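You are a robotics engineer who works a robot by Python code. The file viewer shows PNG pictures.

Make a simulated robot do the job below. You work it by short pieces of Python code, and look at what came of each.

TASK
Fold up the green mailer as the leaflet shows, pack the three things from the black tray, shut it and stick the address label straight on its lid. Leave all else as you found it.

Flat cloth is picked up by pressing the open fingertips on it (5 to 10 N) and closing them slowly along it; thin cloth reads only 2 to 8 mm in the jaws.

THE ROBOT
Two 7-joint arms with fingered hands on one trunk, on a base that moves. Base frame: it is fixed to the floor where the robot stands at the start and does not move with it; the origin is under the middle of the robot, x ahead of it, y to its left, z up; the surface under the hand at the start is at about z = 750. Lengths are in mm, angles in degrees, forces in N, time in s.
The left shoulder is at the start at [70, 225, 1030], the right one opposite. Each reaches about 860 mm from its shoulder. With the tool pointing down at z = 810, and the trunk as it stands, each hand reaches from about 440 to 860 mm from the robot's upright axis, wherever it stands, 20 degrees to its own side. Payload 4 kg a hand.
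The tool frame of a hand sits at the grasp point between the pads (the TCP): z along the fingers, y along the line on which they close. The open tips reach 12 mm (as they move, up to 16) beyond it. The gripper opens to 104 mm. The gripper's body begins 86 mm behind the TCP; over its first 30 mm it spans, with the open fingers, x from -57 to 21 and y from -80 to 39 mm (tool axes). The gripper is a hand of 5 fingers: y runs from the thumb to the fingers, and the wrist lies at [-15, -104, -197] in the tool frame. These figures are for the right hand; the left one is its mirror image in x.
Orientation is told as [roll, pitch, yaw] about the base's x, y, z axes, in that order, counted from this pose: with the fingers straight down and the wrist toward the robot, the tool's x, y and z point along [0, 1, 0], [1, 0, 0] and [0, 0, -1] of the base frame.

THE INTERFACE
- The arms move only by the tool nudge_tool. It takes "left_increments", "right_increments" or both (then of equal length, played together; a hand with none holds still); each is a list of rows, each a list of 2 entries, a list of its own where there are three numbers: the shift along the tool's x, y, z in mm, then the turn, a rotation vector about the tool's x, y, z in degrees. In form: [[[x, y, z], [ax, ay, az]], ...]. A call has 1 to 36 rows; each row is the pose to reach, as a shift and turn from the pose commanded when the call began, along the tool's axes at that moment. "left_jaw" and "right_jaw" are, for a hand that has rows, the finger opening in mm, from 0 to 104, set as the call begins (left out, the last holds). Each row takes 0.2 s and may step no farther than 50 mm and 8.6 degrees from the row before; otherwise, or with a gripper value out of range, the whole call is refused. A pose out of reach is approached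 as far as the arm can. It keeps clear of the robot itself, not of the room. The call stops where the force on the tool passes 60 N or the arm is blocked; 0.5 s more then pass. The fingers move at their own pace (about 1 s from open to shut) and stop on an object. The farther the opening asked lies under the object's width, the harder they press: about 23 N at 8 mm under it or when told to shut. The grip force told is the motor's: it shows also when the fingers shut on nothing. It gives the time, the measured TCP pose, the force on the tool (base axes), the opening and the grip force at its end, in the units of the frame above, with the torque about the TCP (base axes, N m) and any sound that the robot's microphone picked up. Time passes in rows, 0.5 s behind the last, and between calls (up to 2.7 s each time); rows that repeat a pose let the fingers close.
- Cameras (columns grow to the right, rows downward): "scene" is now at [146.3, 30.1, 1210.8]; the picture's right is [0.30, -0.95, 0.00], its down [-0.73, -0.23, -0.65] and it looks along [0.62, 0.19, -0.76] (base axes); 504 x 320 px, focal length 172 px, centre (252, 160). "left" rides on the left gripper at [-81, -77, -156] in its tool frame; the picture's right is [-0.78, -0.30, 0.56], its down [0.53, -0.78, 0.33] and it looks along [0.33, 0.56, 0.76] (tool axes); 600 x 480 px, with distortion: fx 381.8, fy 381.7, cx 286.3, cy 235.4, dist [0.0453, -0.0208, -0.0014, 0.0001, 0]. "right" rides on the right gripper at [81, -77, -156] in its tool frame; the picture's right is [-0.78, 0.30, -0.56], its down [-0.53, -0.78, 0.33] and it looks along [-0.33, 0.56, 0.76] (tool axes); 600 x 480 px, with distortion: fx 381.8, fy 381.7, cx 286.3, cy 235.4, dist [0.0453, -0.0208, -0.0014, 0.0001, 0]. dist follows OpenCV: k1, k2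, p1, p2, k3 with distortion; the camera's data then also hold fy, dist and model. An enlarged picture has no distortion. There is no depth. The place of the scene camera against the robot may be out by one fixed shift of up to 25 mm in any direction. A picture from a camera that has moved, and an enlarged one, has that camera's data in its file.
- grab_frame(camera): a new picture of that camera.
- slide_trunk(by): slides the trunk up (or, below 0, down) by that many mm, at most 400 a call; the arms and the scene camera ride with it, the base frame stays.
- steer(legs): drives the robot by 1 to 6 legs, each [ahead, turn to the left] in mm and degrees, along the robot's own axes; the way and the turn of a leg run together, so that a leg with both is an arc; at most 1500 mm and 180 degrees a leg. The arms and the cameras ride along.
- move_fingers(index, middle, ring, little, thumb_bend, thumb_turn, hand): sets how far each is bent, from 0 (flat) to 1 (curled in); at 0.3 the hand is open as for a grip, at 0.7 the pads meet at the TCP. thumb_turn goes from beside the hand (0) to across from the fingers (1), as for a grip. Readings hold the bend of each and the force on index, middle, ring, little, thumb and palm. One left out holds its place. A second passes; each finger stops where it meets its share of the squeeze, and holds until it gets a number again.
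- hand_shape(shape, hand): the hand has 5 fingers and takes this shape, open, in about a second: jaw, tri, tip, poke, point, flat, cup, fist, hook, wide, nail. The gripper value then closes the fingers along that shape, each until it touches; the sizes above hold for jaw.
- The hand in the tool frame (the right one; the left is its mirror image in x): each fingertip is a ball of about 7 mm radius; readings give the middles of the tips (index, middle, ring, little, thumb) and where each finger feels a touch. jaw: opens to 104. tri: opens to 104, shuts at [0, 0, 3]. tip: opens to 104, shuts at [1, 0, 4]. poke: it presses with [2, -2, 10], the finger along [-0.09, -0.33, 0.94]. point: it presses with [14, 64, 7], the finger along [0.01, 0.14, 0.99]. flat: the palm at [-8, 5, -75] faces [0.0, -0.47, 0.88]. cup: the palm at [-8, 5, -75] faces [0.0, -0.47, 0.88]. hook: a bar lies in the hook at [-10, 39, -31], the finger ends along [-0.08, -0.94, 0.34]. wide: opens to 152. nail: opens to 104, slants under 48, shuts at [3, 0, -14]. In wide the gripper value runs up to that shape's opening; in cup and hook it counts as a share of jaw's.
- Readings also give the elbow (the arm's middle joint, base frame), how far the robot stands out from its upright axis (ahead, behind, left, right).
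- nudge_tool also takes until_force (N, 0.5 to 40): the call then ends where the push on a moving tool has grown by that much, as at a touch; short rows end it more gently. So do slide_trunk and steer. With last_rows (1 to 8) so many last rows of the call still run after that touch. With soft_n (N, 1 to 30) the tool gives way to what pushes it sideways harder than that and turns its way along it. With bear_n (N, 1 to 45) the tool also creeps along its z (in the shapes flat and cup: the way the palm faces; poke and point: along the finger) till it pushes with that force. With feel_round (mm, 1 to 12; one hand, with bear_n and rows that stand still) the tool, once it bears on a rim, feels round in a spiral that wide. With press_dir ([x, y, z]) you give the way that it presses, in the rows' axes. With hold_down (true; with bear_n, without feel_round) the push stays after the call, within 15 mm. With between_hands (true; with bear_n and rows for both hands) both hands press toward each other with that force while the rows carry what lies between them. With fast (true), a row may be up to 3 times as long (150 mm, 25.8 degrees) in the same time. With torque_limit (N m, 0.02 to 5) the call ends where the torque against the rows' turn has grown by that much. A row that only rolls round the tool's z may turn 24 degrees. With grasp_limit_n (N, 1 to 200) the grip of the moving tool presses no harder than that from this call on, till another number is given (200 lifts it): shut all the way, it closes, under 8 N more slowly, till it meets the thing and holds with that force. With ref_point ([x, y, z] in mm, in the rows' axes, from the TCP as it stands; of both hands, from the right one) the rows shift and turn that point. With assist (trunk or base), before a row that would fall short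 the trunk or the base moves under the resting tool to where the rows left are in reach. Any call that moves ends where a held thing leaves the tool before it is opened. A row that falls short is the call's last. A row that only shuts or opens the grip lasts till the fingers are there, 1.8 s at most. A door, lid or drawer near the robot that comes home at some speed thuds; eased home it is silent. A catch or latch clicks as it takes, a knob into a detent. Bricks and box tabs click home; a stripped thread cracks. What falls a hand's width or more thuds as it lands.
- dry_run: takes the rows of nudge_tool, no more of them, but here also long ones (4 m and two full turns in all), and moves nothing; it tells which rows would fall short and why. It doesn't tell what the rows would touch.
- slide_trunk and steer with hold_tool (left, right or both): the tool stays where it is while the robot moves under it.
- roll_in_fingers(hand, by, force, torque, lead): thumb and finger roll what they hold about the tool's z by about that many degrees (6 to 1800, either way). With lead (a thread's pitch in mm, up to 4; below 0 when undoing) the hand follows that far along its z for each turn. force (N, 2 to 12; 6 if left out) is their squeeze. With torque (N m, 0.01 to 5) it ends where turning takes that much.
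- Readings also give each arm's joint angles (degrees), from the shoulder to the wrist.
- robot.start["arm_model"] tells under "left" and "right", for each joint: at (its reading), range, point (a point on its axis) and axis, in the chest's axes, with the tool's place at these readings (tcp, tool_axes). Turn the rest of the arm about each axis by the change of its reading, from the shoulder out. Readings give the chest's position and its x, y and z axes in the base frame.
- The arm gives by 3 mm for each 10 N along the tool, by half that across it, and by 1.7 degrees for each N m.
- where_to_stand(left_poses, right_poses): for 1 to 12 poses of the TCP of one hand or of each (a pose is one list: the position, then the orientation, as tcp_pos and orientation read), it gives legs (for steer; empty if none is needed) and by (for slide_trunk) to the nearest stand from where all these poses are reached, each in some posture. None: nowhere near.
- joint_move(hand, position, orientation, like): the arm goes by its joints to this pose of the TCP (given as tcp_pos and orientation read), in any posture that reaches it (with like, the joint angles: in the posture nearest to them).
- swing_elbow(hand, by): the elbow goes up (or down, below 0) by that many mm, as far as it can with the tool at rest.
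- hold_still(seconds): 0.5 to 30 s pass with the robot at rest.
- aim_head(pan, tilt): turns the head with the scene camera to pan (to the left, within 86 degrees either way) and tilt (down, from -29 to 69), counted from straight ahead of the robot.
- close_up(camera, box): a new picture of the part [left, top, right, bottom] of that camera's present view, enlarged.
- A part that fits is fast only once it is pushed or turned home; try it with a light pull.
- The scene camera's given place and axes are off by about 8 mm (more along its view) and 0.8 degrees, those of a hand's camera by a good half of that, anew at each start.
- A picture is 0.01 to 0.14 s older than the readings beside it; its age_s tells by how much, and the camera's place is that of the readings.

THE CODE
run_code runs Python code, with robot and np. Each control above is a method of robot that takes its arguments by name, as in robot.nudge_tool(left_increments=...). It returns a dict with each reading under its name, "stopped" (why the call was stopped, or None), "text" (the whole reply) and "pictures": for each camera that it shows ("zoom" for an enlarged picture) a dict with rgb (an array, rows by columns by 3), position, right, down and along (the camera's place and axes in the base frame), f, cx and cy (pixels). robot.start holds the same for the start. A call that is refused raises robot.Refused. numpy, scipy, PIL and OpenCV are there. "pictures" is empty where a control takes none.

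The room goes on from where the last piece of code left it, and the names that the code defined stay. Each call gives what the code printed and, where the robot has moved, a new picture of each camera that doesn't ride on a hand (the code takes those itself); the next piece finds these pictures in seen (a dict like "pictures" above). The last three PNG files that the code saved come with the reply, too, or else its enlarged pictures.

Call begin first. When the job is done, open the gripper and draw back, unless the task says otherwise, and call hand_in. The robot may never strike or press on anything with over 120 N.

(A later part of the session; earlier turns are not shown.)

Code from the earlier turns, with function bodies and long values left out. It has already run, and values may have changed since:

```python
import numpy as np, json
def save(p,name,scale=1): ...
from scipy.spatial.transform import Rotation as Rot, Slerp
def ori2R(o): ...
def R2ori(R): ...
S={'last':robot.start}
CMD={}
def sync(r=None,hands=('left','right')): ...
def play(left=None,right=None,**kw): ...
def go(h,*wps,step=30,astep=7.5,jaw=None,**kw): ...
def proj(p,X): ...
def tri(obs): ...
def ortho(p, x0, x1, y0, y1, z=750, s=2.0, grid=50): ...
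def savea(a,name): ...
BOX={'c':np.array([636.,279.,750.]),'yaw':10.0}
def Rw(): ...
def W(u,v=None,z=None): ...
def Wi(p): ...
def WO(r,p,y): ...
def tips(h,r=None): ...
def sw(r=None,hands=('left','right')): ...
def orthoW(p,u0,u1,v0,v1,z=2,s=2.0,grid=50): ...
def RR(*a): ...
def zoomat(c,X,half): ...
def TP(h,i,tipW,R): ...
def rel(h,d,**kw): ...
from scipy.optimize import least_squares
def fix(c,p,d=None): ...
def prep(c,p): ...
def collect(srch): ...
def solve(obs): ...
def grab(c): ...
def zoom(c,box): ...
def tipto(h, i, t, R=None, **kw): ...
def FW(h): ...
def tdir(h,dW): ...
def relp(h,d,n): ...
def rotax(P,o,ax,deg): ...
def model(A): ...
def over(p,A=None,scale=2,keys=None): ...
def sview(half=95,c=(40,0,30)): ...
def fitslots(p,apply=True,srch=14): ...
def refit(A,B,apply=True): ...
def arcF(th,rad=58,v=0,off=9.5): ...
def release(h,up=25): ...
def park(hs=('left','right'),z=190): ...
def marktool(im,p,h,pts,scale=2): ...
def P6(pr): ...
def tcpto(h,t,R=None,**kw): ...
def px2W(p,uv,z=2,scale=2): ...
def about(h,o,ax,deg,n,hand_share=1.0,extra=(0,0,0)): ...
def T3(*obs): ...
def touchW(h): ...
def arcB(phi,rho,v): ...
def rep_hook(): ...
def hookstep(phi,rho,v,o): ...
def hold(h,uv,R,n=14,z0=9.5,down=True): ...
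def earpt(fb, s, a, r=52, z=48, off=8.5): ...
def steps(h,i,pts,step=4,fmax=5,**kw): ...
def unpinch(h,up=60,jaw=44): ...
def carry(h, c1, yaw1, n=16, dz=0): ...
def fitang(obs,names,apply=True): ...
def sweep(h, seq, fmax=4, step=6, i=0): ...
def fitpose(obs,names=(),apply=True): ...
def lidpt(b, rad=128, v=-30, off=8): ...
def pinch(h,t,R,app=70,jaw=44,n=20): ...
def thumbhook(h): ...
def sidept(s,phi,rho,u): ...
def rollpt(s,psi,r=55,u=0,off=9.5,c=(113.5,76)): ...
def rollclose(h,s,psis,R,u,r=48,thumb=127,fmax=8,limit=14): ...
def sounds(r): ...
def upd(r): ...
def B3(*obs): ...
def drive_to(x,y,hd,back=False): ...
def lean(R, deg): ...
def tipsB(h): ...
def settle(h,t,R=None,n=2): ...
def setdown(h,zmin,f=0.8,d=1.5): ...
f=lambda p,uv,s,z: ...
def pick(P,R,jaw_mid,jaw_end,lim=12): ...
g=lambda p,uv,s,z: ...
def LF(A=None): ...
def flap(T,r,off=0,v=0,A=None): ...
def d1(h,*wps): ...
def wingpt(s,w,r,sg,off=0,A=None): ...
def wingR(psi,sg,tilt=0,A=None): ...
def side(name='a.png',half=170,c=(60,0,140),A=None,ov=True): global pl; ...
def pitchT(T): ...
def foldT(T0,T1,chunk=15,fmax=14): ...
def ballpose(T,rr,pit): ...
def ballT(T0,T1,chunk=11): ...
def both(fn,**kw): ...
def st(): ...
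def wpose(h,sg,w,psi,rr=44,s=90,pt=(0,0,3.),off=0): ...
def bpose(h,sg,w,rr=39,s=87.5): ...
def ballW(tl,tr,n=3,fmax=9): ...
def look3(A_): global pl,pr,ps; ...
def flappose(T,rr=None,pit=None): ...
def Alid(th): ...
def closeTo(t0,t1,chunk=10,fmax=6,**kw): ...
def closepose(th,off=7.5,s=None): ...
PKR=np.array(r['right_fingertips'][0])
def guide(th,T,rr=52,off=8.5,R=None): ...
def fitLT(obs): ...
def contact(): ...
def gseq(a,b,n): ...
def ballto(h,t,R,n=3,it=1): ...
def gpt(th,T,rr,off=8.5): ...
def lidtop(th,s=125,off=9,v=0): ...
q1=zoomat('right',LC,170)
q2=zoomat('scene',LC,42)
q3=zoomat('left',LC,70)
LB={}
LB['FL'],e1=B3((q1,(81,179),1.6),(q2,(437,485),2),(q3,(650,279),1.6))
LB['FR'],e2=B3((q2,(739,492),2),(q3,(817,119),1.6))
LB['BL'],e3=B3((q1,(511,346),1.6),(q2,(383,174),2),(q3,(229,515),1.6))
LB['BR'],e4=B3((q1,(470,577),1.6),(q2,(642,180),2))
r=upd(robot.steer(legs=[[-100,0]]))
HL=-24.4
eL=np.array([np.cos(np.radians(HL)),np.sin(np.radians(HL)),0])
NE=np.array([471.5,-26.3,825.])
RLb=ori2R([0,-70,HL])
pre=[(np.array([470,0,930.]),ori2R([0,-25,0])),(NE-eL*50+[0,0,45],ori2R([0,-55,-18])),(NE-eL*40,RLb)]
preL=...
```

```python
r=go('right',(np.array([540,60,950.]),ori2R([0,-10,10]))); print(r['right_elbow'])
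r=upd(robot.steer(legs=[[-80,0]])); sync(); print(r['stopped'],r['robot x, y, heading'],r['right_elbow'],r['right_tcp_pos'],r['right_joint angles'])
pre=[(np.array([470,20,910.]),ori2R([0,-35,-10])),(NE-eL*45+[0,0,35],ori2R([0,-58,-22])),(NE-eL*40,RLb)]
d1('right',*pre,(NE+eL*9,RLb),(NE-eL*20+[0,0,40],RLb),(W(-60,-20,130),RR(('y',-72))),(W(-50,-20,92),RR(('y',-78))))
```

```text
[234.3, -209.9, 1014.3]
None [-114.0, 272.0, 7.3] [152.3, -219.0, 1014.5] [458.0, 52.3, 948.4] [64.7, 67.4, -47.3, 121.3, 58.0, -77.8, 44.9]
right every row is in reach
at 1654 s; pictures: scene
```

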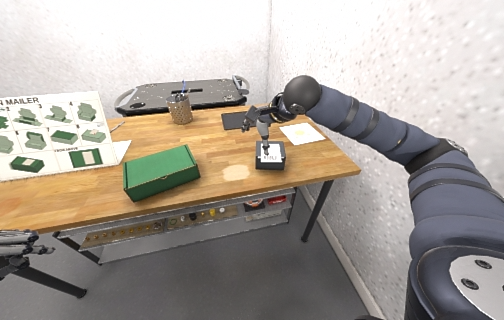

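```python
r=go('right',*pre,jaw=36,step=20,astep=6); print(r['right_tcp_pos'],r['right_orientation'],r['right_elbow'],r['right_joint angles'])
wl_=[(np.array([420,380,960.]),ori2R([0,-25,-60])),(np.array([470,170,960.]),ori2R([0,-10,-65]))]
if d1('left',*wl_): r=go('left',*wl_,step=20,astep=6); print(r['left_elbow'])
q1=zoomat('right',NE+eL*30,170); save(q1,'a.png',1.6)
q3=zoomat('left',NE+eL*30,150); save(q3,'c.png',1.6)
q2=zoomat('scene',NE+eL*30,42); save(q2,'b.png',2)
```

```text
[435.4, -10.5, 827.7] [0.4, -70.1, -24.6] [104.4, -199.3, 897.5] [25.5, 58.9, -70.0, 118.9, -61.7, -97.0, 105.1]
left every row is in reach
[219.0, 523.8, 1213.4]
at 1663 s; pictures: scene, a.png, c.png, b.png
```

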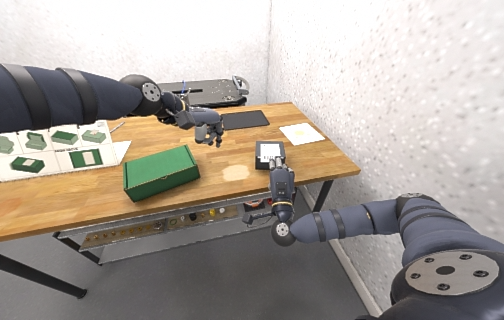

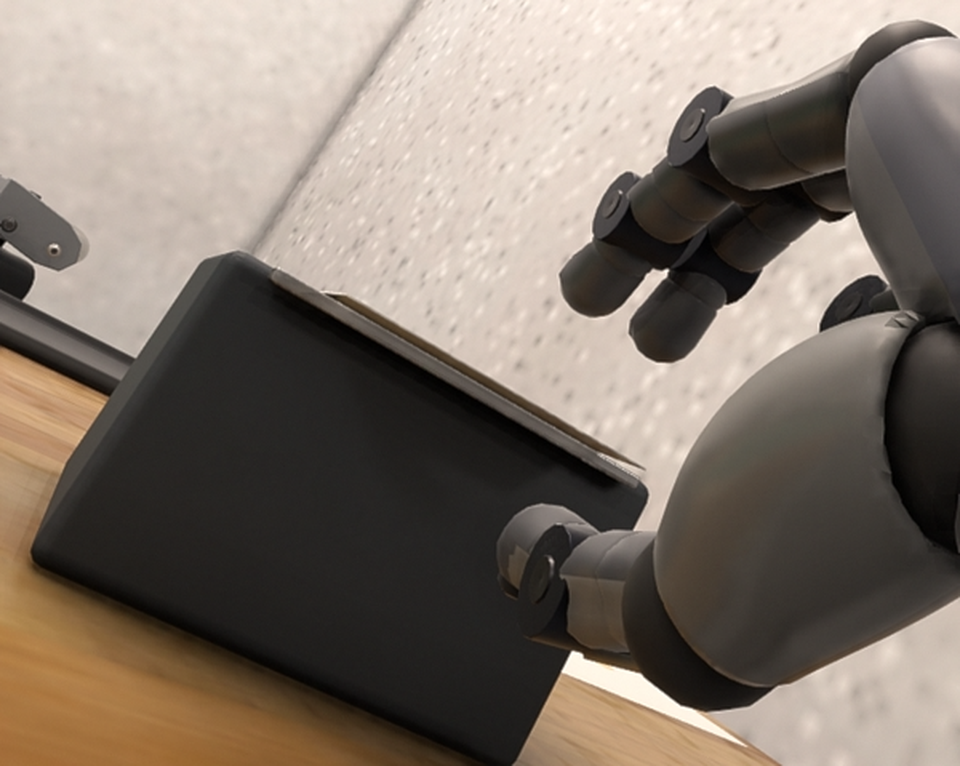

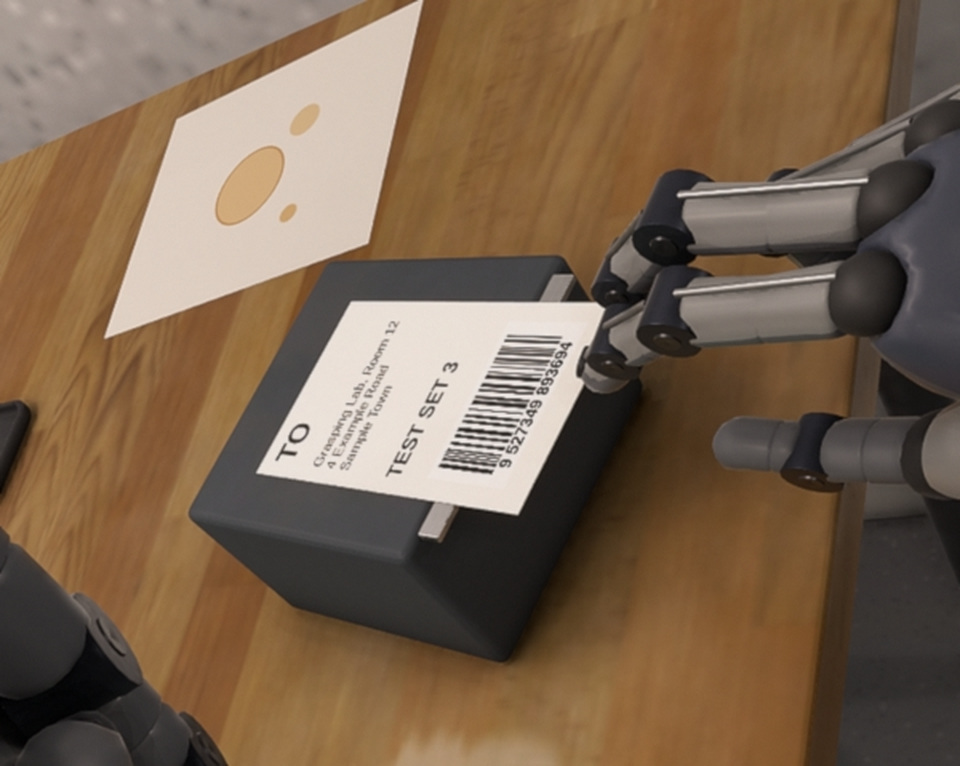

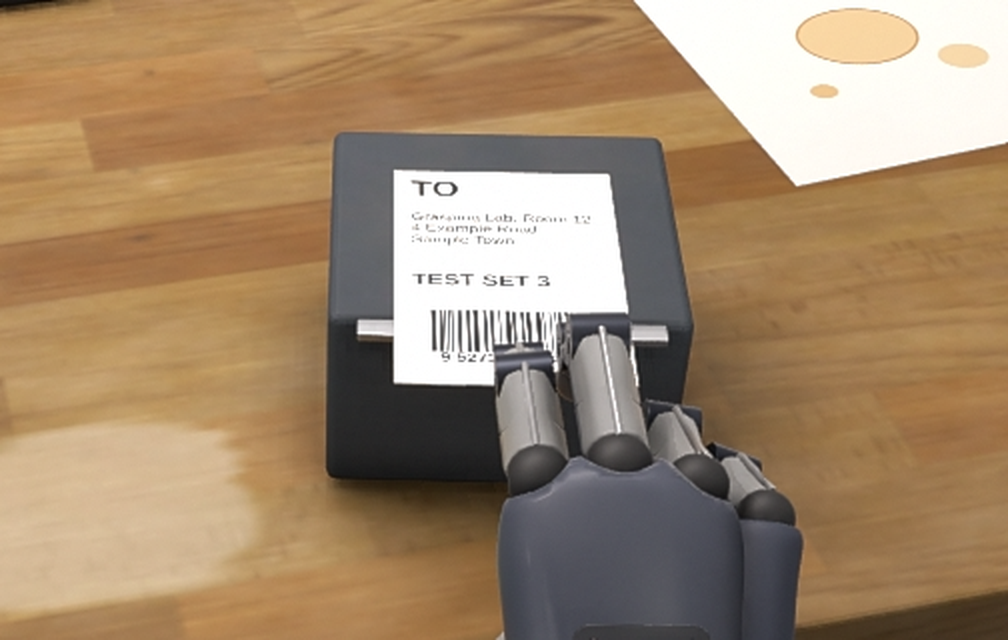

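```python
FL,e=B3((q1,(342,295),1.6),(q3,(519,515),1.6)); print('FL',FL,e)
FR,e=B3((q1,(646,469),1.6),(q3,(607,304),1.6)); print('FR',FR,e)
print('FL 3',B3((q1,(342,295),1.6),(q3,(519,515),1.6),(q2,(394,383),2)))
print('bar FL',B3((q1,(277,270),1.6),(q3,(437,537),1.6)))
zl=(FL[2]+FR[2])/2
cs=[g(q3,uv,1.6,zl) for uv in ((519,515),(607,304),(352,301),(257,473))]; print(cs)
for a,b in ((0,1),(3,2),(0,3),(1,2)):
    dd=cs[b]-cs[a]; print(np.round(np.linalg.norm(dd),1),np.round(np.degrees(np.arctan2(dd[1],dd[0])),1))
print('thumb tip seen by left',g(q3,(738,444),1.6,tipsB('right')[4][2]),tipsB('right'))
```

```text
FL [485.   16.2 824.5] [0.2, 0.2]
FR [457.5 -55.6 825.5] [1.6, 1.6]
FL 3 (array([487.1,  12.6, 824.6]), [1.7, 3.2, 4.0])
bar FL (array([512.3,  15.6, 823.8]), [0.6, 0.6])
[array([484.8,  16.8, 825. ]), array([458.7, -54.7, 825. ]), array([ 556.4, -100.8,  825. ]), array([588.3, -31.6, 825. ])]
76.1 -110.1
76.2 -114.7
114.3 -25.1
108.0 -25.3
thumb tip seen by left [428.9  -6.  802.8] [[449.7  -8.9 850.2]
 [443.  -23.9 850.6]
 [374.3 -10.5 841.1]
 [363.7 -19.7 840.6]
 [429.8  -8.1 802.8]]
at 1663 s; pictures: none, as the robot has not moved
```

```python
HL=-25.0; eL=np.array([np.cos(np.radians(HL)),np.sin(np.radians(HL)),0]); NE=np.array([469.3,-18.3,825.8])
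RLb=ori2R([0,-73,HL])
def tcpfb(h,P,R,it=2,step=6):
    r=go(h,(P+np.clip(CMD[h][0]-np.array(S['last'][h+'_tcp_pos']),-3,3)*0.7,R),step=step)
    for k in range(it):
        e=P-np.array(r[h+'_tcp_pos'])
        if np.linalg.norm(e)<1: break
        r=go(h,(CMD[h][0]+e*0.8,R),step=step)
    return r
r=tcpfb('right',NE-eL*25,RLb,it=1)
r=tcpfb('right',NE+eL*9,RLb,step=4); print(r['right_tcp_pos'],NE+eL*9,r['right_finger forces'],r['right_force'])
r=play(right=[CMD['right']]*3,right_jaw=12); print(r['right_finger forces'],tipsB('right'))
q3=zoomat('left',NE+eL*30,110); save(q3,'c.png',1.6)
q1=zoomat('right',NE+eL*20,170); save(q1,'a.png',1.6)
```

```text
[479.1, -22.5, 827.1] [477.5 -22.1 825.8] [0.0, 0.0, 0.0, 0.1, 0.0, 0.1] [1.4, 0.5, 0.8]
[0.0, 0.0, 0.0, 0.1, 0.0, 0.1] [[489.8 -17.5 839.1]
 [483.  -33.5 839.5]
 [417.3 -21.7 836.9]
 [407.1 -30.3 837.6]
 [477.9 -22.3 810.8]]
at 1670 s; pictures: scene, c.png, a.png
```

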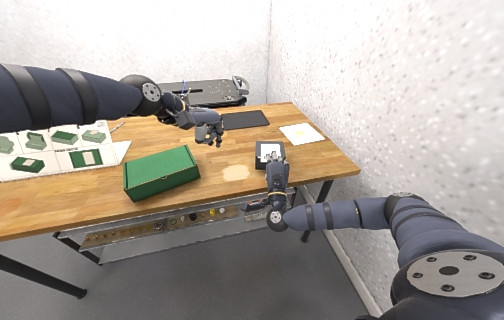

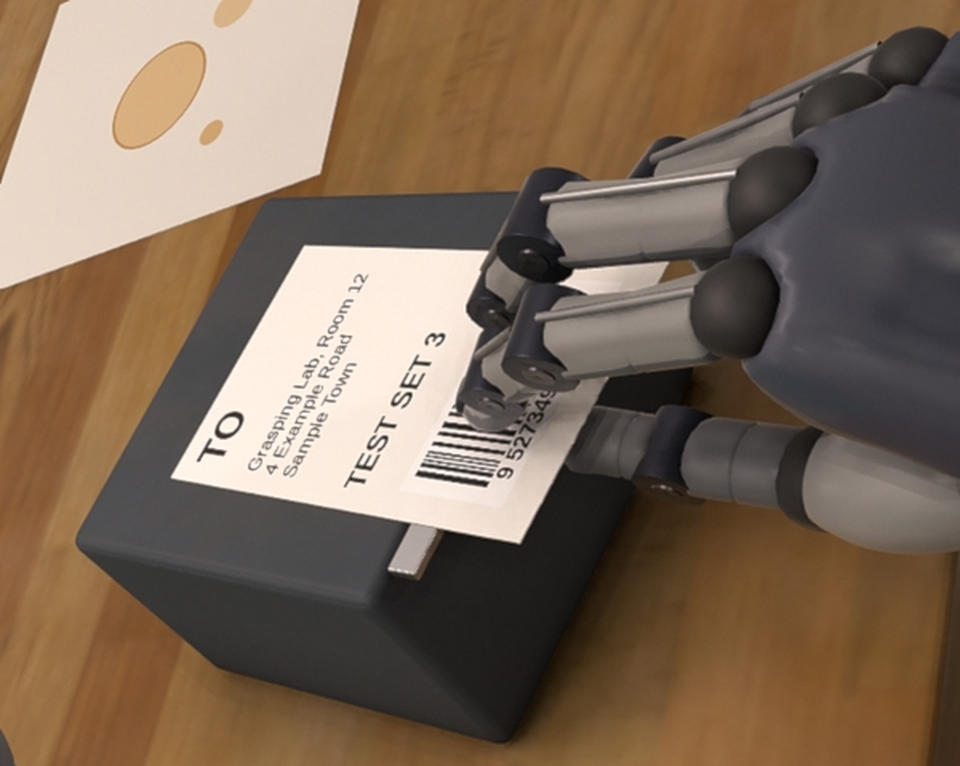

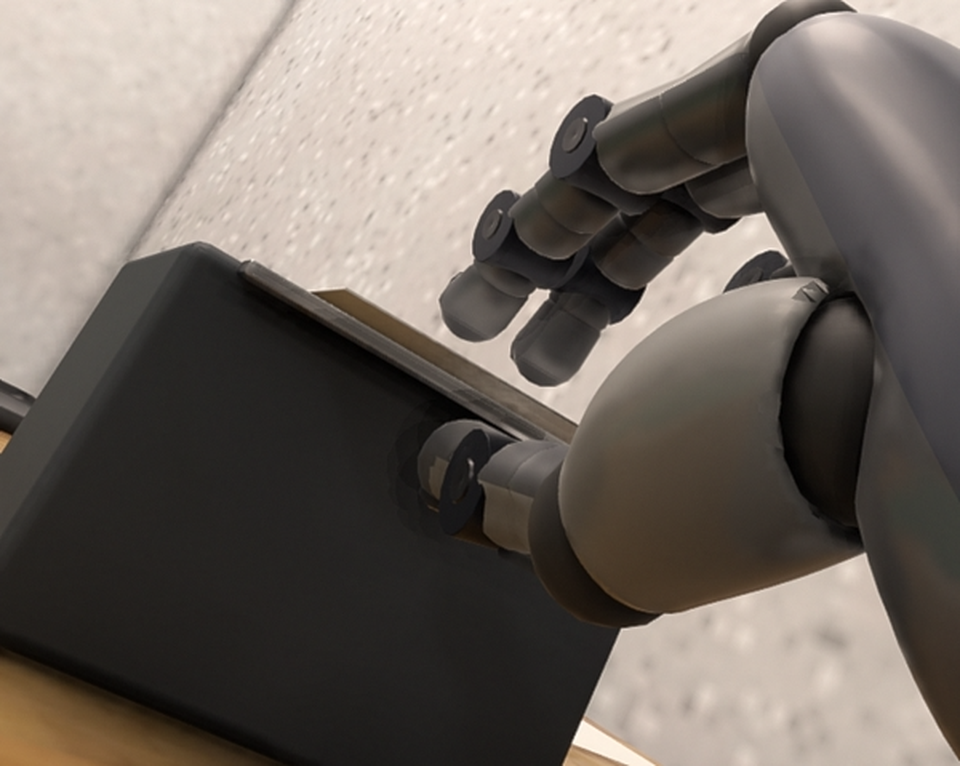

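```python
r=go('right',(CMD['right'][0]+eL*1.5,RLb))
r=play(right=[CMD['right']]*6,right_jaw=0,grasp_limit_n=12); print(r['right_tcp_pos'],r['right_gripper_width'],r['right_finger forces'],r['right_mean force'],r['right_touch'])
q3=zoomat('left',NE+eL*30,110); save(q3,'b.png',1.6)
for k in range(5):
    p,R=CMD['right']; r=play(right=[(p-eL*1.5*i+[0,0,0.3*i],R) for i in (1,2,2)]); print(r['right_tcp_pos'],r['right_force'],r['right_finger forces'])
    if r['stopped'] or np.linalg.norm(r['right_force'])>7: break
q3=zoomat('left',NE+eL*30,110); save(q3,'c.png',1.6)
q1=zoomat('right',NE+eL*20,220); save(q1,'a.png',1.6)
```

```text
[480.0, -22.6, 825.4] 0.0 [6.0, 5.4, 0.0, 0.0, 10.9, 0.1] [0.39, -0.02, 0.24] [[9.0, 1.5, 5.7], [-8.9, 1.2, 5.6], None, None, [0.0, 0.2, 1.2]]
[475.7, -21.0, 826.1] [0.9, 0.7, 0.5] [6.9, 5.1, 0.0, 0.1, 11.5, 0.0]
[475.5, -18.4, 827.0] [-0.4, 0.4, 0.6] [6.9, 5.0, 0.0, 0.1, 11.5, 0.0]
[472.0, -18.2, 827.0] [-0.3, 0.6, -0.1] [6.8, 5.0, 0.0, 0.0, 11.5, 0.0]
[470.5, -17.2, 828.5] [1.1, 0.3, 0.8] [6.7, 4.9, 0.0, 0.0, 11.4, 0.0]
[467.3, -17.4, 828.0] [0.6, 0.4, 0.4] [6.6, 5.3, 0.0, 0.1, 11.5, 0.0]
at 1676 s; pictures: scene, b.png, c.png, a.png
```

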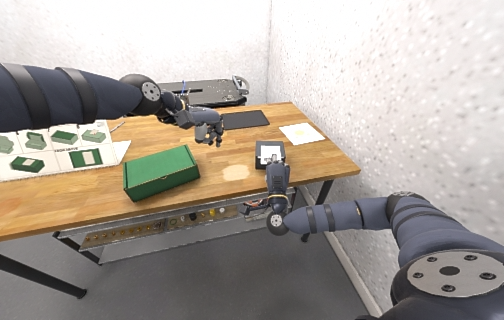

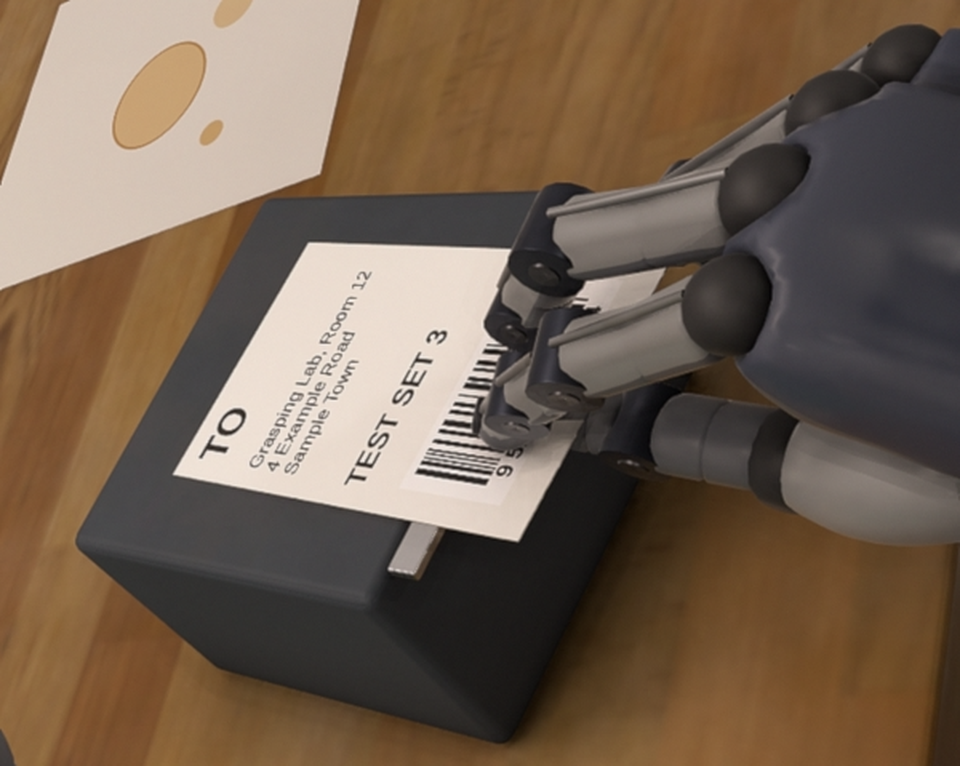

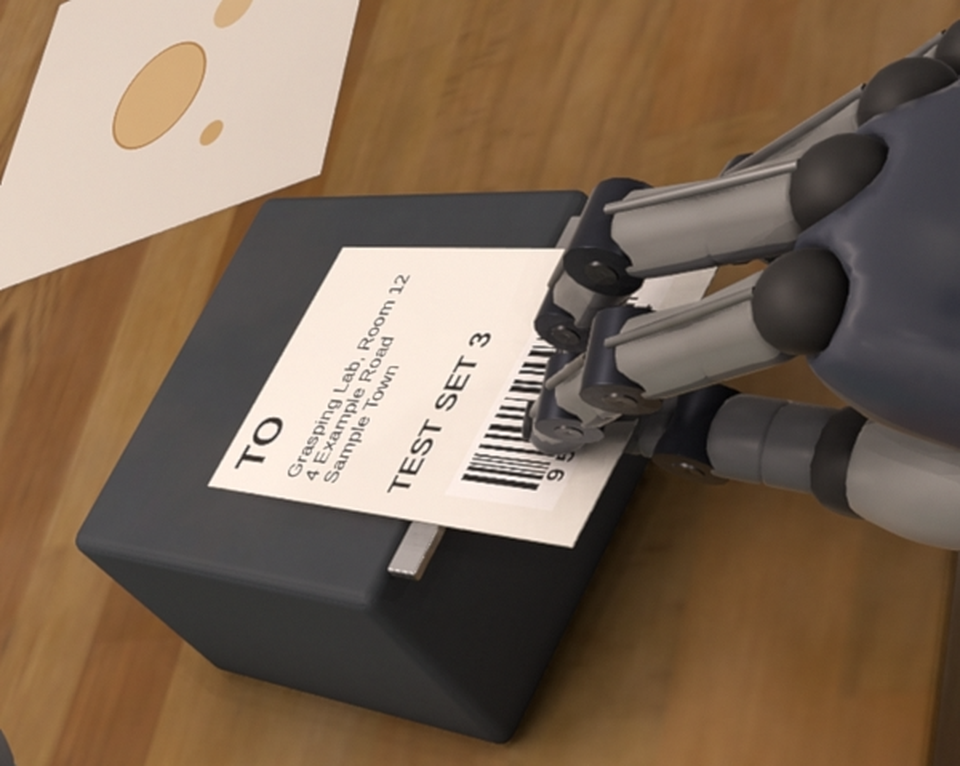

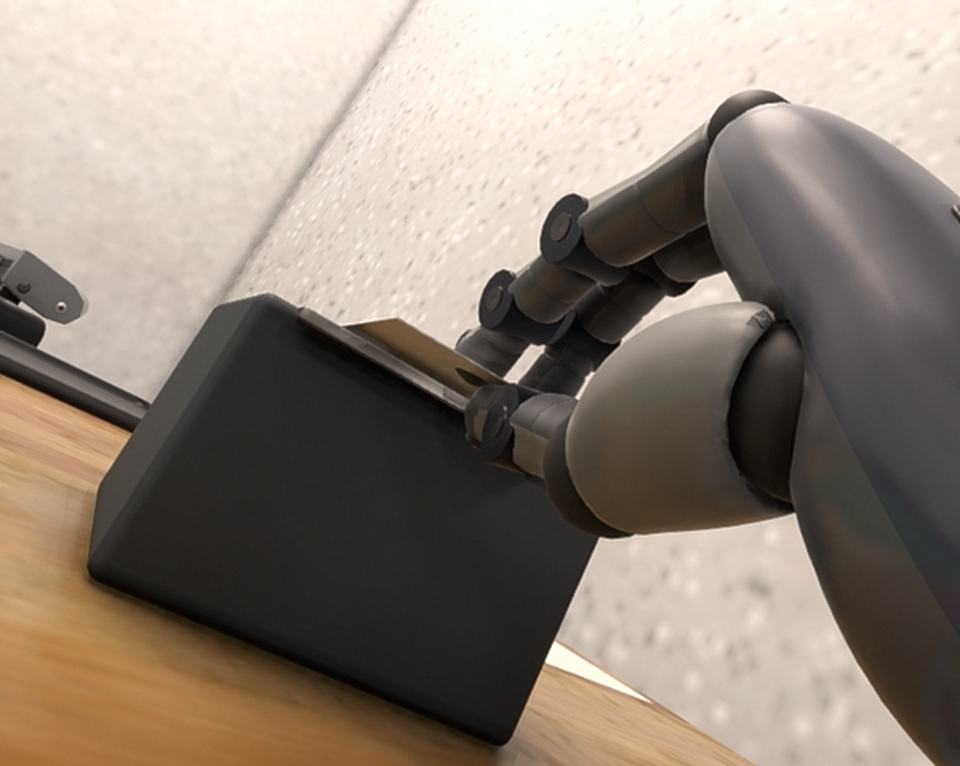

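```python
p,R=CMD['right']
r=go('right',(p-eL*10+[0,0,25],R),(p-eL*10+[0,0,65],R),step=5); r=play(right=[CMD['right']]*2)
print(r['right_tcp_pos'],r['right_finger forces'],r['right_touch'])
PC=np.array(r['right_tcp_pos'])+eL*45
q3=zoomat('left',PC,130); save(q3,'c.png',1.6)
q1=zoomat('right',PC,220); save(q1,'a.png',1.6)
q2=zoomat('scene',PC,42); save(q2,'b.png',2)
```

```text
[457.9, -11.8, 892.2] [5.7, 5.3, 0.1, 0.1, 11.0, 0.0] [[9.5, 0.3, 3.1], [-8.6, 1.0, 4.4], None, None, [-0.3, 0.0, 3.4]]
at 1680 s; pictures: scene, c.png, a.png, b.png
```

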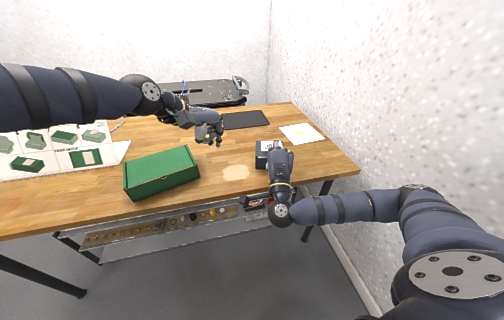

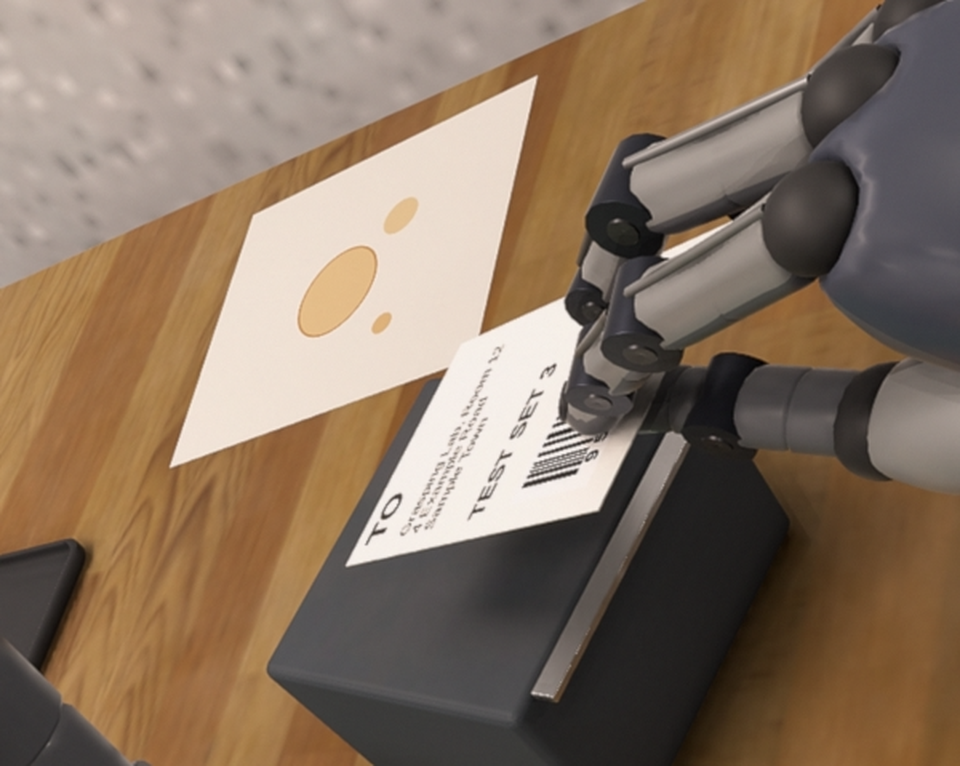

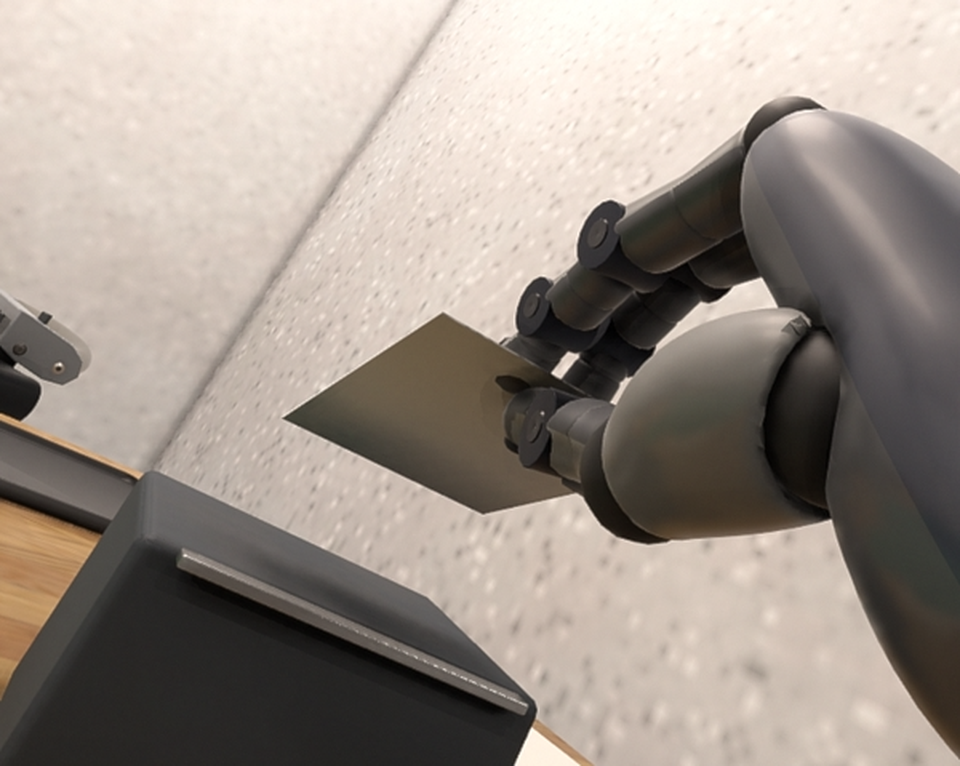

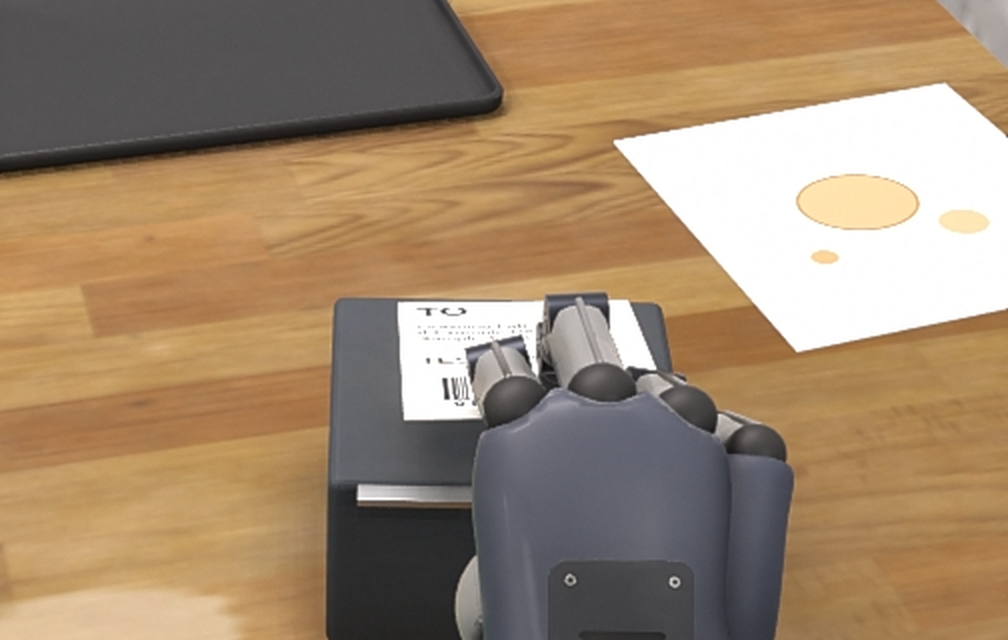

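```python
p0,R0_=np.array(S['last']['right_tcp_pos']),ori2R(S['last']['right_orientation'])
LT={}
for k,a,b in (('FL',(443,312),(600,512)),('BL',(283,417),(346,567)),('BR',(483,513),(464,343))):
    X,e=B3((q1,a,1.6),(q3,b,1.6)); LT[k]=R0_.T@(X-p0); print(k,X,e,np.round(LT[k],1))
print(np.linalg.norm(LT['BL']-LT['FL']),np.linalg.norm(LT['BL']-LT['BR']))
# left hand away first, then carry
wl_=[(np.array([450,420,980.]),ori2R([0,-25,-55])),(W(-40,230,170),RR(('y',-25),('z',-60)))]
wr_=[(np.array([480,120,910.]),ori2R([0,-76,-8])),(W(-50,-20,150),RR(('y',-76)))]
if d1('left',*wl_) and d1('right',*wr_,(W(-47,-20,97),RR(('y',-77)))):
    r=go('left',*wl_,step=25,astep=6)
    r=go('right',*wr_,step=14,astep=4); r=play(right=[CMD['right']]*2); print(Wi(r['right_tcp_pos']),r['right_finger forces'],r['right_elbow'],r['right_joint angles'],r['left_elbow'])
upd(robot.aim_head(pan=0,tilt=40))
q3=zoomat('left',W(0,0,90),170); save(q3,'c.png',1.6)
q1=zoomat('right',W(0,-10,110),260); save(q1,'a.png',1.6)
q2=sview(50,(0,0,80)); save(q2,'b.png',2)
```

```text
FL [462.1  25.6 894.1] [1.3, 1.3] [ 35.7  -1.7 -12. ]
BL [560.4 -20.6 859.8] [1.9, 1.9] [ 35.1  -3.2 101.9]
BR [528.  -88.3 862.5] [1.0, 1.0] [-39.9  -0.6 100.3]
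113.90267775605625 75.10219703843556
left every row is in reach
right every row is in reach
[-50.6 -19.9 151.8] [5.3, 5.9, 0.0, 0.0, 11.2, 0.0] [247.6, 10.8, 864.8] [51.6, 17.9, -74.9, 85.6, -62.5, -66.1, 102.6] [150.2, 750.6, 1084.2]
at 1693 s; pictures: scene, c.png, a.png, b.png
```

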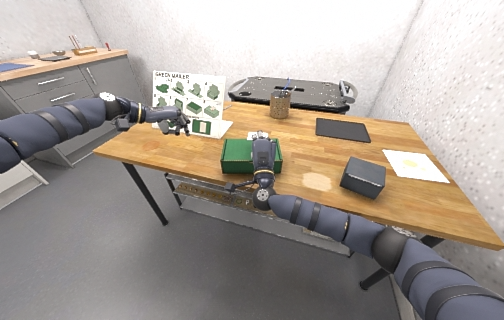

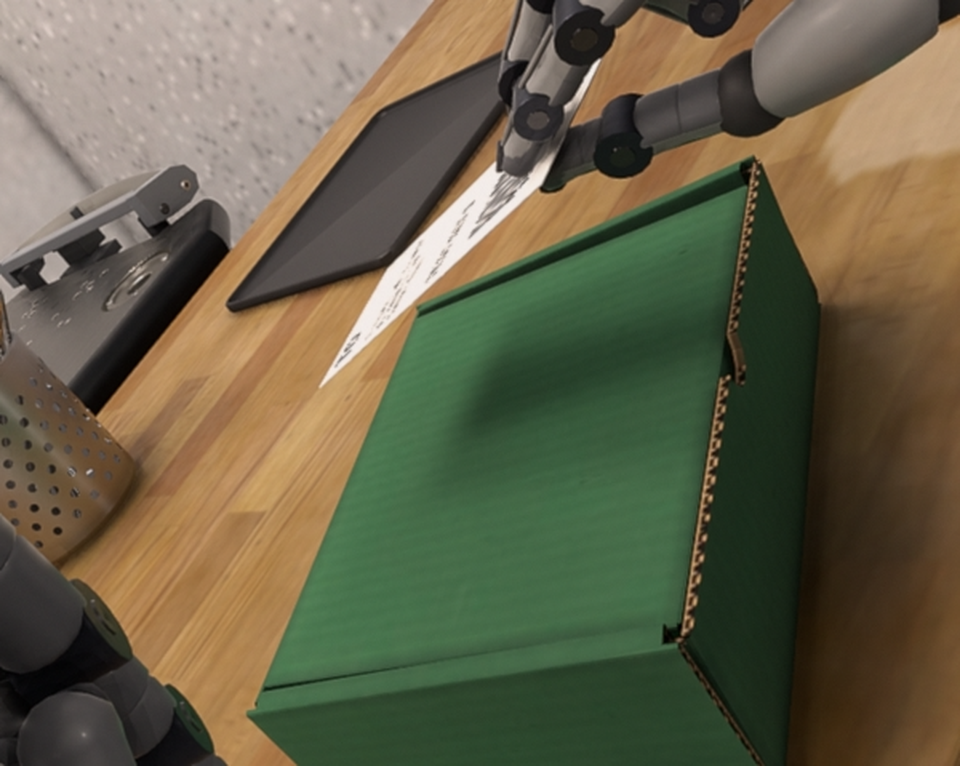

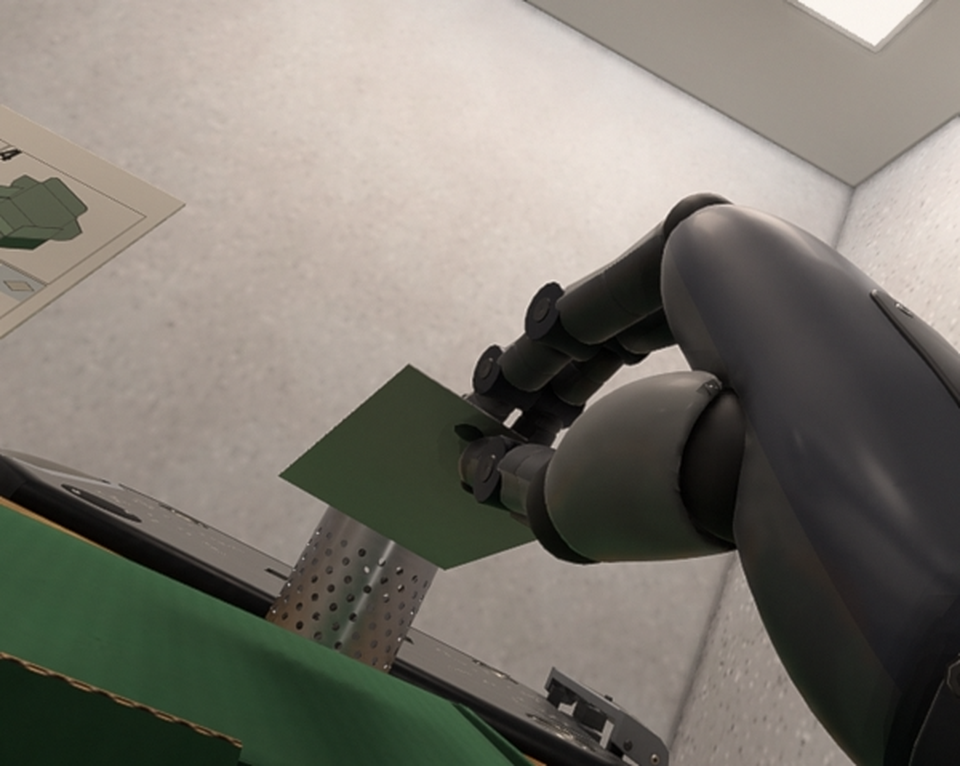

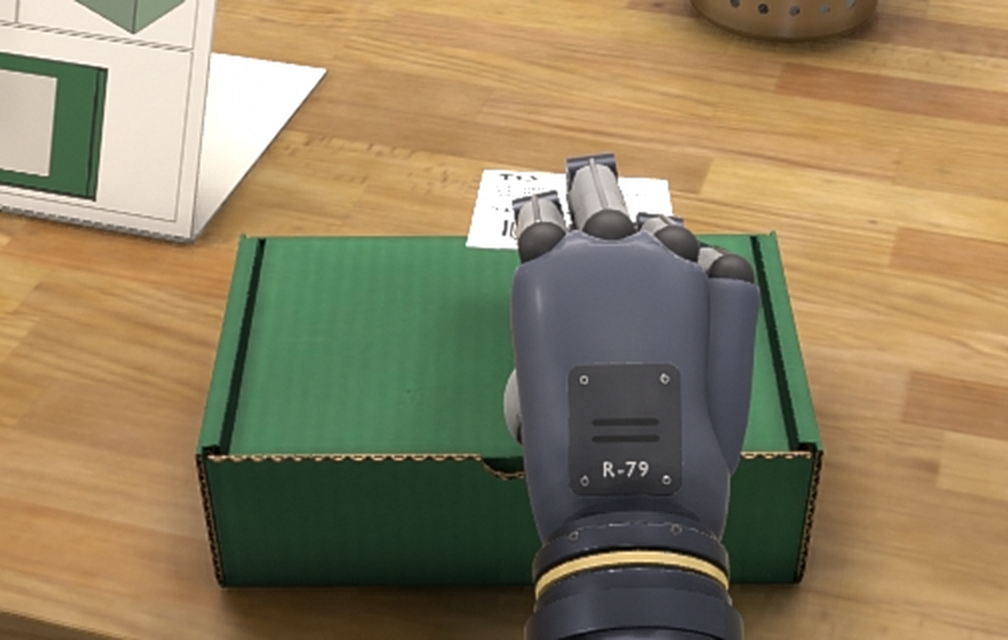

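```python
r=upd(robot.steer(legs=[[90,0]],hold_tool='both')); sync(); print(r['stopped'],r['robot x, y, heading'],Wi(r['right_tcp_pos']),r['right_finger forces'],r['right_elbow'])
r=go('right',(W(-47,-20,128),RR(('y',-72))),step=6,astep=2)
wl_=[(W(10,130,200),RR(('y',-15),('z',-80)))]
if d1('left',*wl_): r=go('left',*wl_,step=20,astep=6)
r=play(right=[CMD['right']]*2)
q3=zoomat('left',W(0,-10,80),230); save(q3,'c.png',1.6)
q1=zoomat('right',W(0,-10,100),260); save(q1,'a.png',1.6)
q2=sview(52,(0,0,70)); save(q2,'b.png',2)
```

```text
None [-22.8, 283.7, 7.2] [-51.9 -19.8 152.3] [5.3, 5.7, 0.0, 0.0, 11.0, 0.0] [306.1, -8.9, 844.9]
left every row is in reach
at 1699 s; pictures: scene, c.png, a.png, b.png
```

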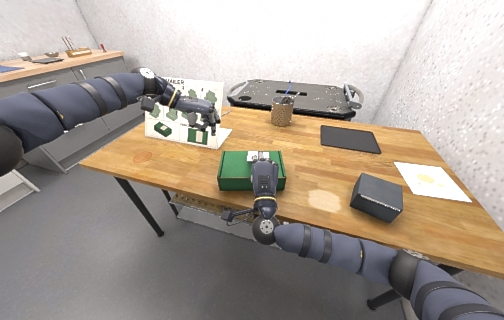

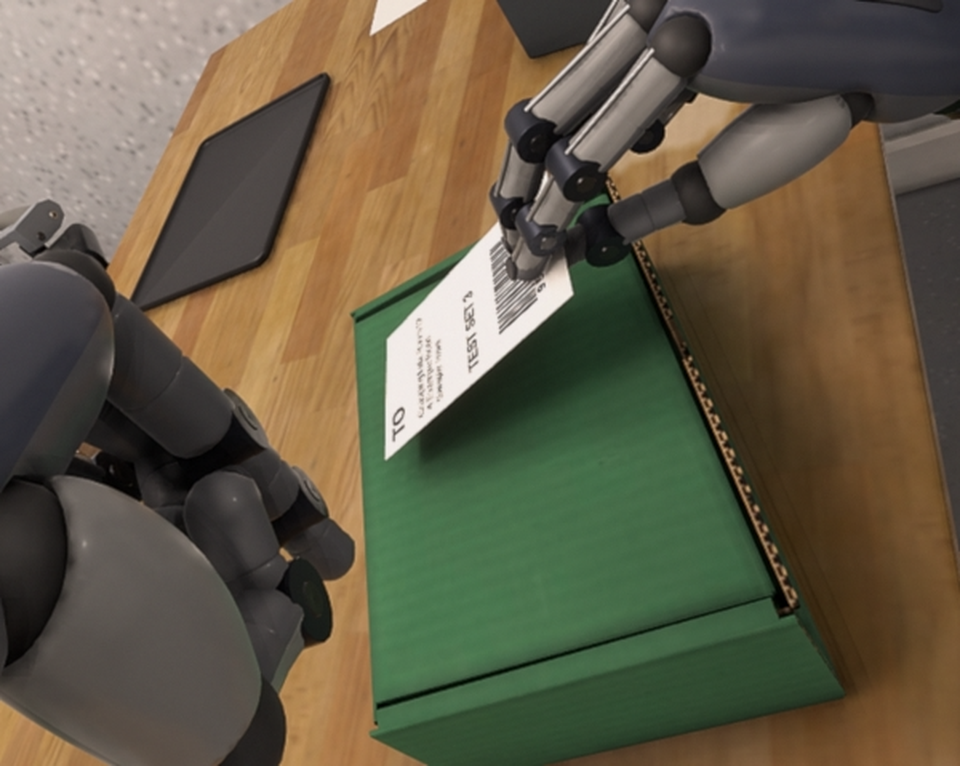

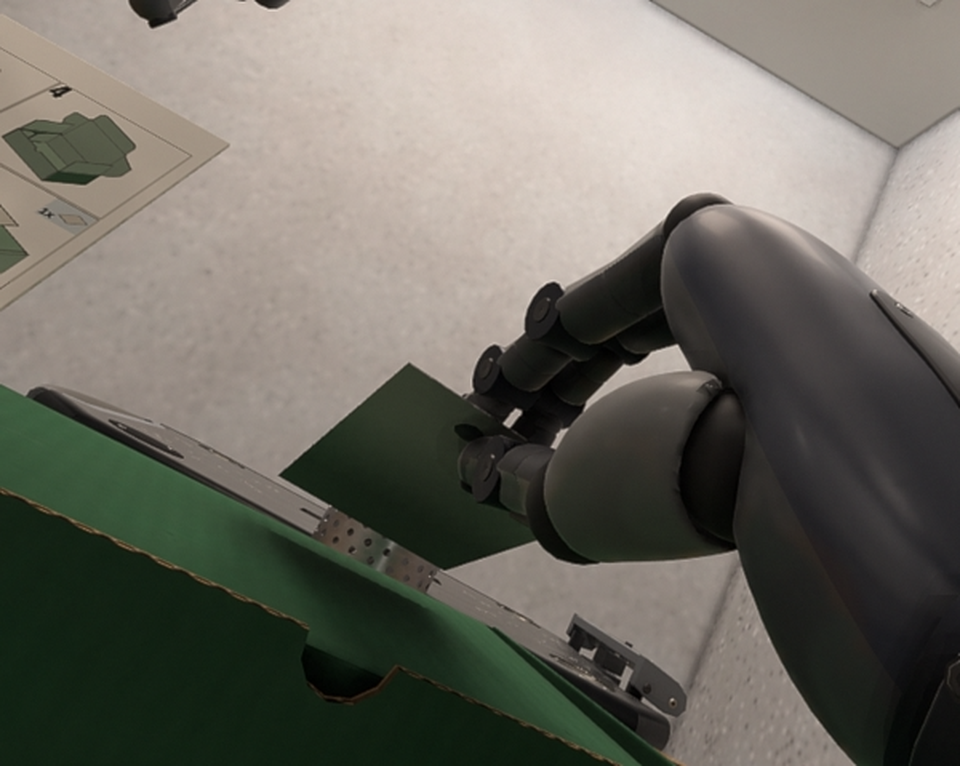

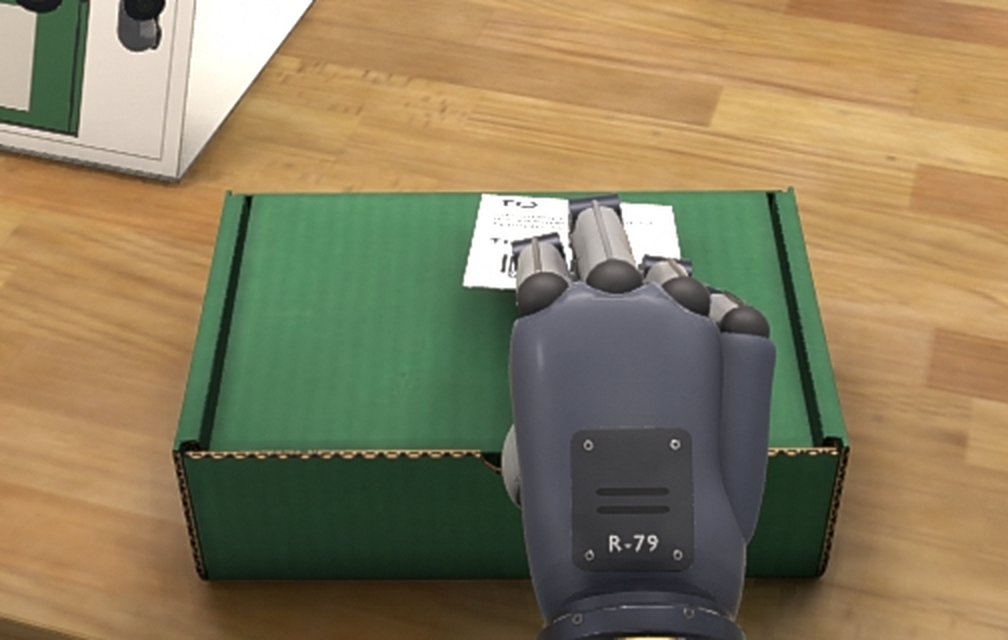

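```python
LCs={'FL':[-57,37.5,0],'BL':[57,37.5,0],'BR':[57,-37.5,0],'FR':[-57,-37.5,0]}
def bundle(cams,boxobs,labobs,x0lab,apply=True):
    # boxobs: (cam idx,(su,sv,top),(px,py)); labobs: (cam idx,name,(px,py))
    c0=BOX['c'].copy(); y0=BOX['yaw']; nc=len(cams)
    def res(x):
        BOX['c']=c0+[x[0],x[1],0]; BOX['yaw']=y0+x[2]; hl,hw,ht=x[3:6]; t=x[6:9]; Rl=Rot.from_euler('xyz',x[9:12],degrees=True).as_matrix()
        out=[[(hl-75)/1.,(hw-119.5)/1.,(ht-74.5)/1.]]
        def pr(i,X):
            p,s=cams[i]; dc=x[12+6*i:18+6*i]; M=Rot.from_rotvec(np.radians(dc[3:])).as_matrix()
            X=p['position']+M@(X+dc[:3]-p['position']); return (proj(p,X)[0]+.5)*s-.5
        for i in range(nc): out.append(x[12+6*i:15+6*i]/2.0); out.append(x[15+6*i:18+6*i]/0.4)
        for i,(su,sv,top),uv in boxobs: out.append((pr(i,W(su*hl,sv*(hw if top else hw-1.2),ht if top else 0.5))-uv)/2.5)
        for i,k,uv in labobs: out.append((pr(i,W(t+Rl@LCs[k]))-uv)/1.0)
        return np.concatenate(out)
    s=least_squares(res,np.r_[0,0,0,75,119.5,74.5,x0lab,np.zeros(6*nc)]); f_=res(s.x)
    print('box d',np.round(s.x[:3],1),'dims',np.round(s.x[3:6],1),'label',np.round(s.x[6:12],1),'rms',np.round(np.sqrt((f_**2).mean()),2)); print(np.round(f_[3+6*nc:],1))
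    Rl=Rot.from_euler('xyz',s.x[9:12],degrees=True).as_matrix(); print({k:np.round(s.x[6:9]+Rl@v,1) for k,v in LCs.items()})
    if not apply: BOX['c']=c0; BOX['yaw']=y0
    return s.x[6:9],Rl
cams=[(q2,2),(q3,1.6),(q1,1.6)]
bo=[(0,(1,1,1),(227,190)),(0,(1,-1,1),(793,187)),(0,(-1,1,1),(173,446)),(0,(-1,-1,1),(849,442)),(0,(-1,1,0),(201,579)),(0,(-1,-1,0),(823,574)),
    (1,(1,1,1),(371,735)),(1,(-1,1,1),(798,615)),(1,(-1,1,0),(845,694)),(1,(1,-1,1),(352,314))]
lo=[(0,'BL',(482,194)),(0,'BR',(673,206)),(0,'FL',(462,287)),(1,'BL',(386,460)),(1,'BR',(387,337)),(1,'FL',(574,294)),(2,'FL',(409,362)),(2,'BL',(279,475)),(2,'BR',(444,570))]
tl,Rl=bundle(cams,bo,lo,[0,-20,112,0,18,0])
print(Wi(S['last']['right_tcp_pos']))
```

```text
box d [2.  1.3 0.2] dims [ 74.2 119.1  73.6] label [ -6.6 -23.8 109.9   1.5  21.9  -3.7] rms 0.67
[-0.8 -0.5 -0.1 -0.4  0.3  0.4  0.4  0.3  0.5  0.4 -0.6  0.7  0.3 -0.1 -1.4  0.7  1.  -0.3 -0.9 -0.8  2.3  0.3 -1.8 -0.4 -0.4 -0.3 -0.5 -1.2  0.2
  1.6  0.5 -0.3  0.  -0.  -0.6  0.3  0.6 -0.3]
{'FL': array([-56.6,  17. , 132.1]), 'BL': array([49. , 10.2, 89.6]), 'BR': array([ 43.4, -64.6,  87.7]), 'FR': array([-62.1, -57.8, 130.3])}
[-50.  -19.7 127.8]
at 1699 s; pictures: none, as the robot has not moved
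```

```python
def setgrasp(tl,Rl):
    global GT,GR
    p,R=np.array(S['last']['right_tcp_pos']),ori2R(S['last']['right_orientation'])
    GT=R.T@(W(tl)-p); GR=R.T@Rw()@Rl
def labpose(far,pitch,roll=0,yaw=0):
    Rl=Rw()@Rot.from_euler('xyz',[roll,pitch,yaw],degrees=True).as_matrix(); c=W(far)-Rl@[57,0,0]
    R=Rl@GR.T; return c-R@GT,R
setgrasp(tl,Rl)
P,R=labpose([56.5,-20,78],21); print(Wi(P),R2ori(R))
r=tcpfb('right',P,R,step=4); r=play(right=[CMD['right']]*2); print(Wi(r['right_tcp_pos']),r['right_orientation'],r['right_finger forces'],tips('right')[4])
q3=zoomat('left',W(0,-10,80),230); save(q3,'c.png',1.6)
q1=zoomat('right',W(0,-10,100),260); save(q1,'a.png',1.6)
q2=sview(52,(0,0,70)); save(q2,'b.png',2)
```

```text
[-40.6 -18.7 115.6] [ -5.4 -72.7  16.8]
[-41.  -18.8 115.2] [-4.5, -72.4, 15.9] [5.3, 5.6, 0.1, 0.1, 11.1, 0.0] [-39.6 -18.  110.3]
at 1701 s; pictures: scene, c.png, a.png, b.png
```

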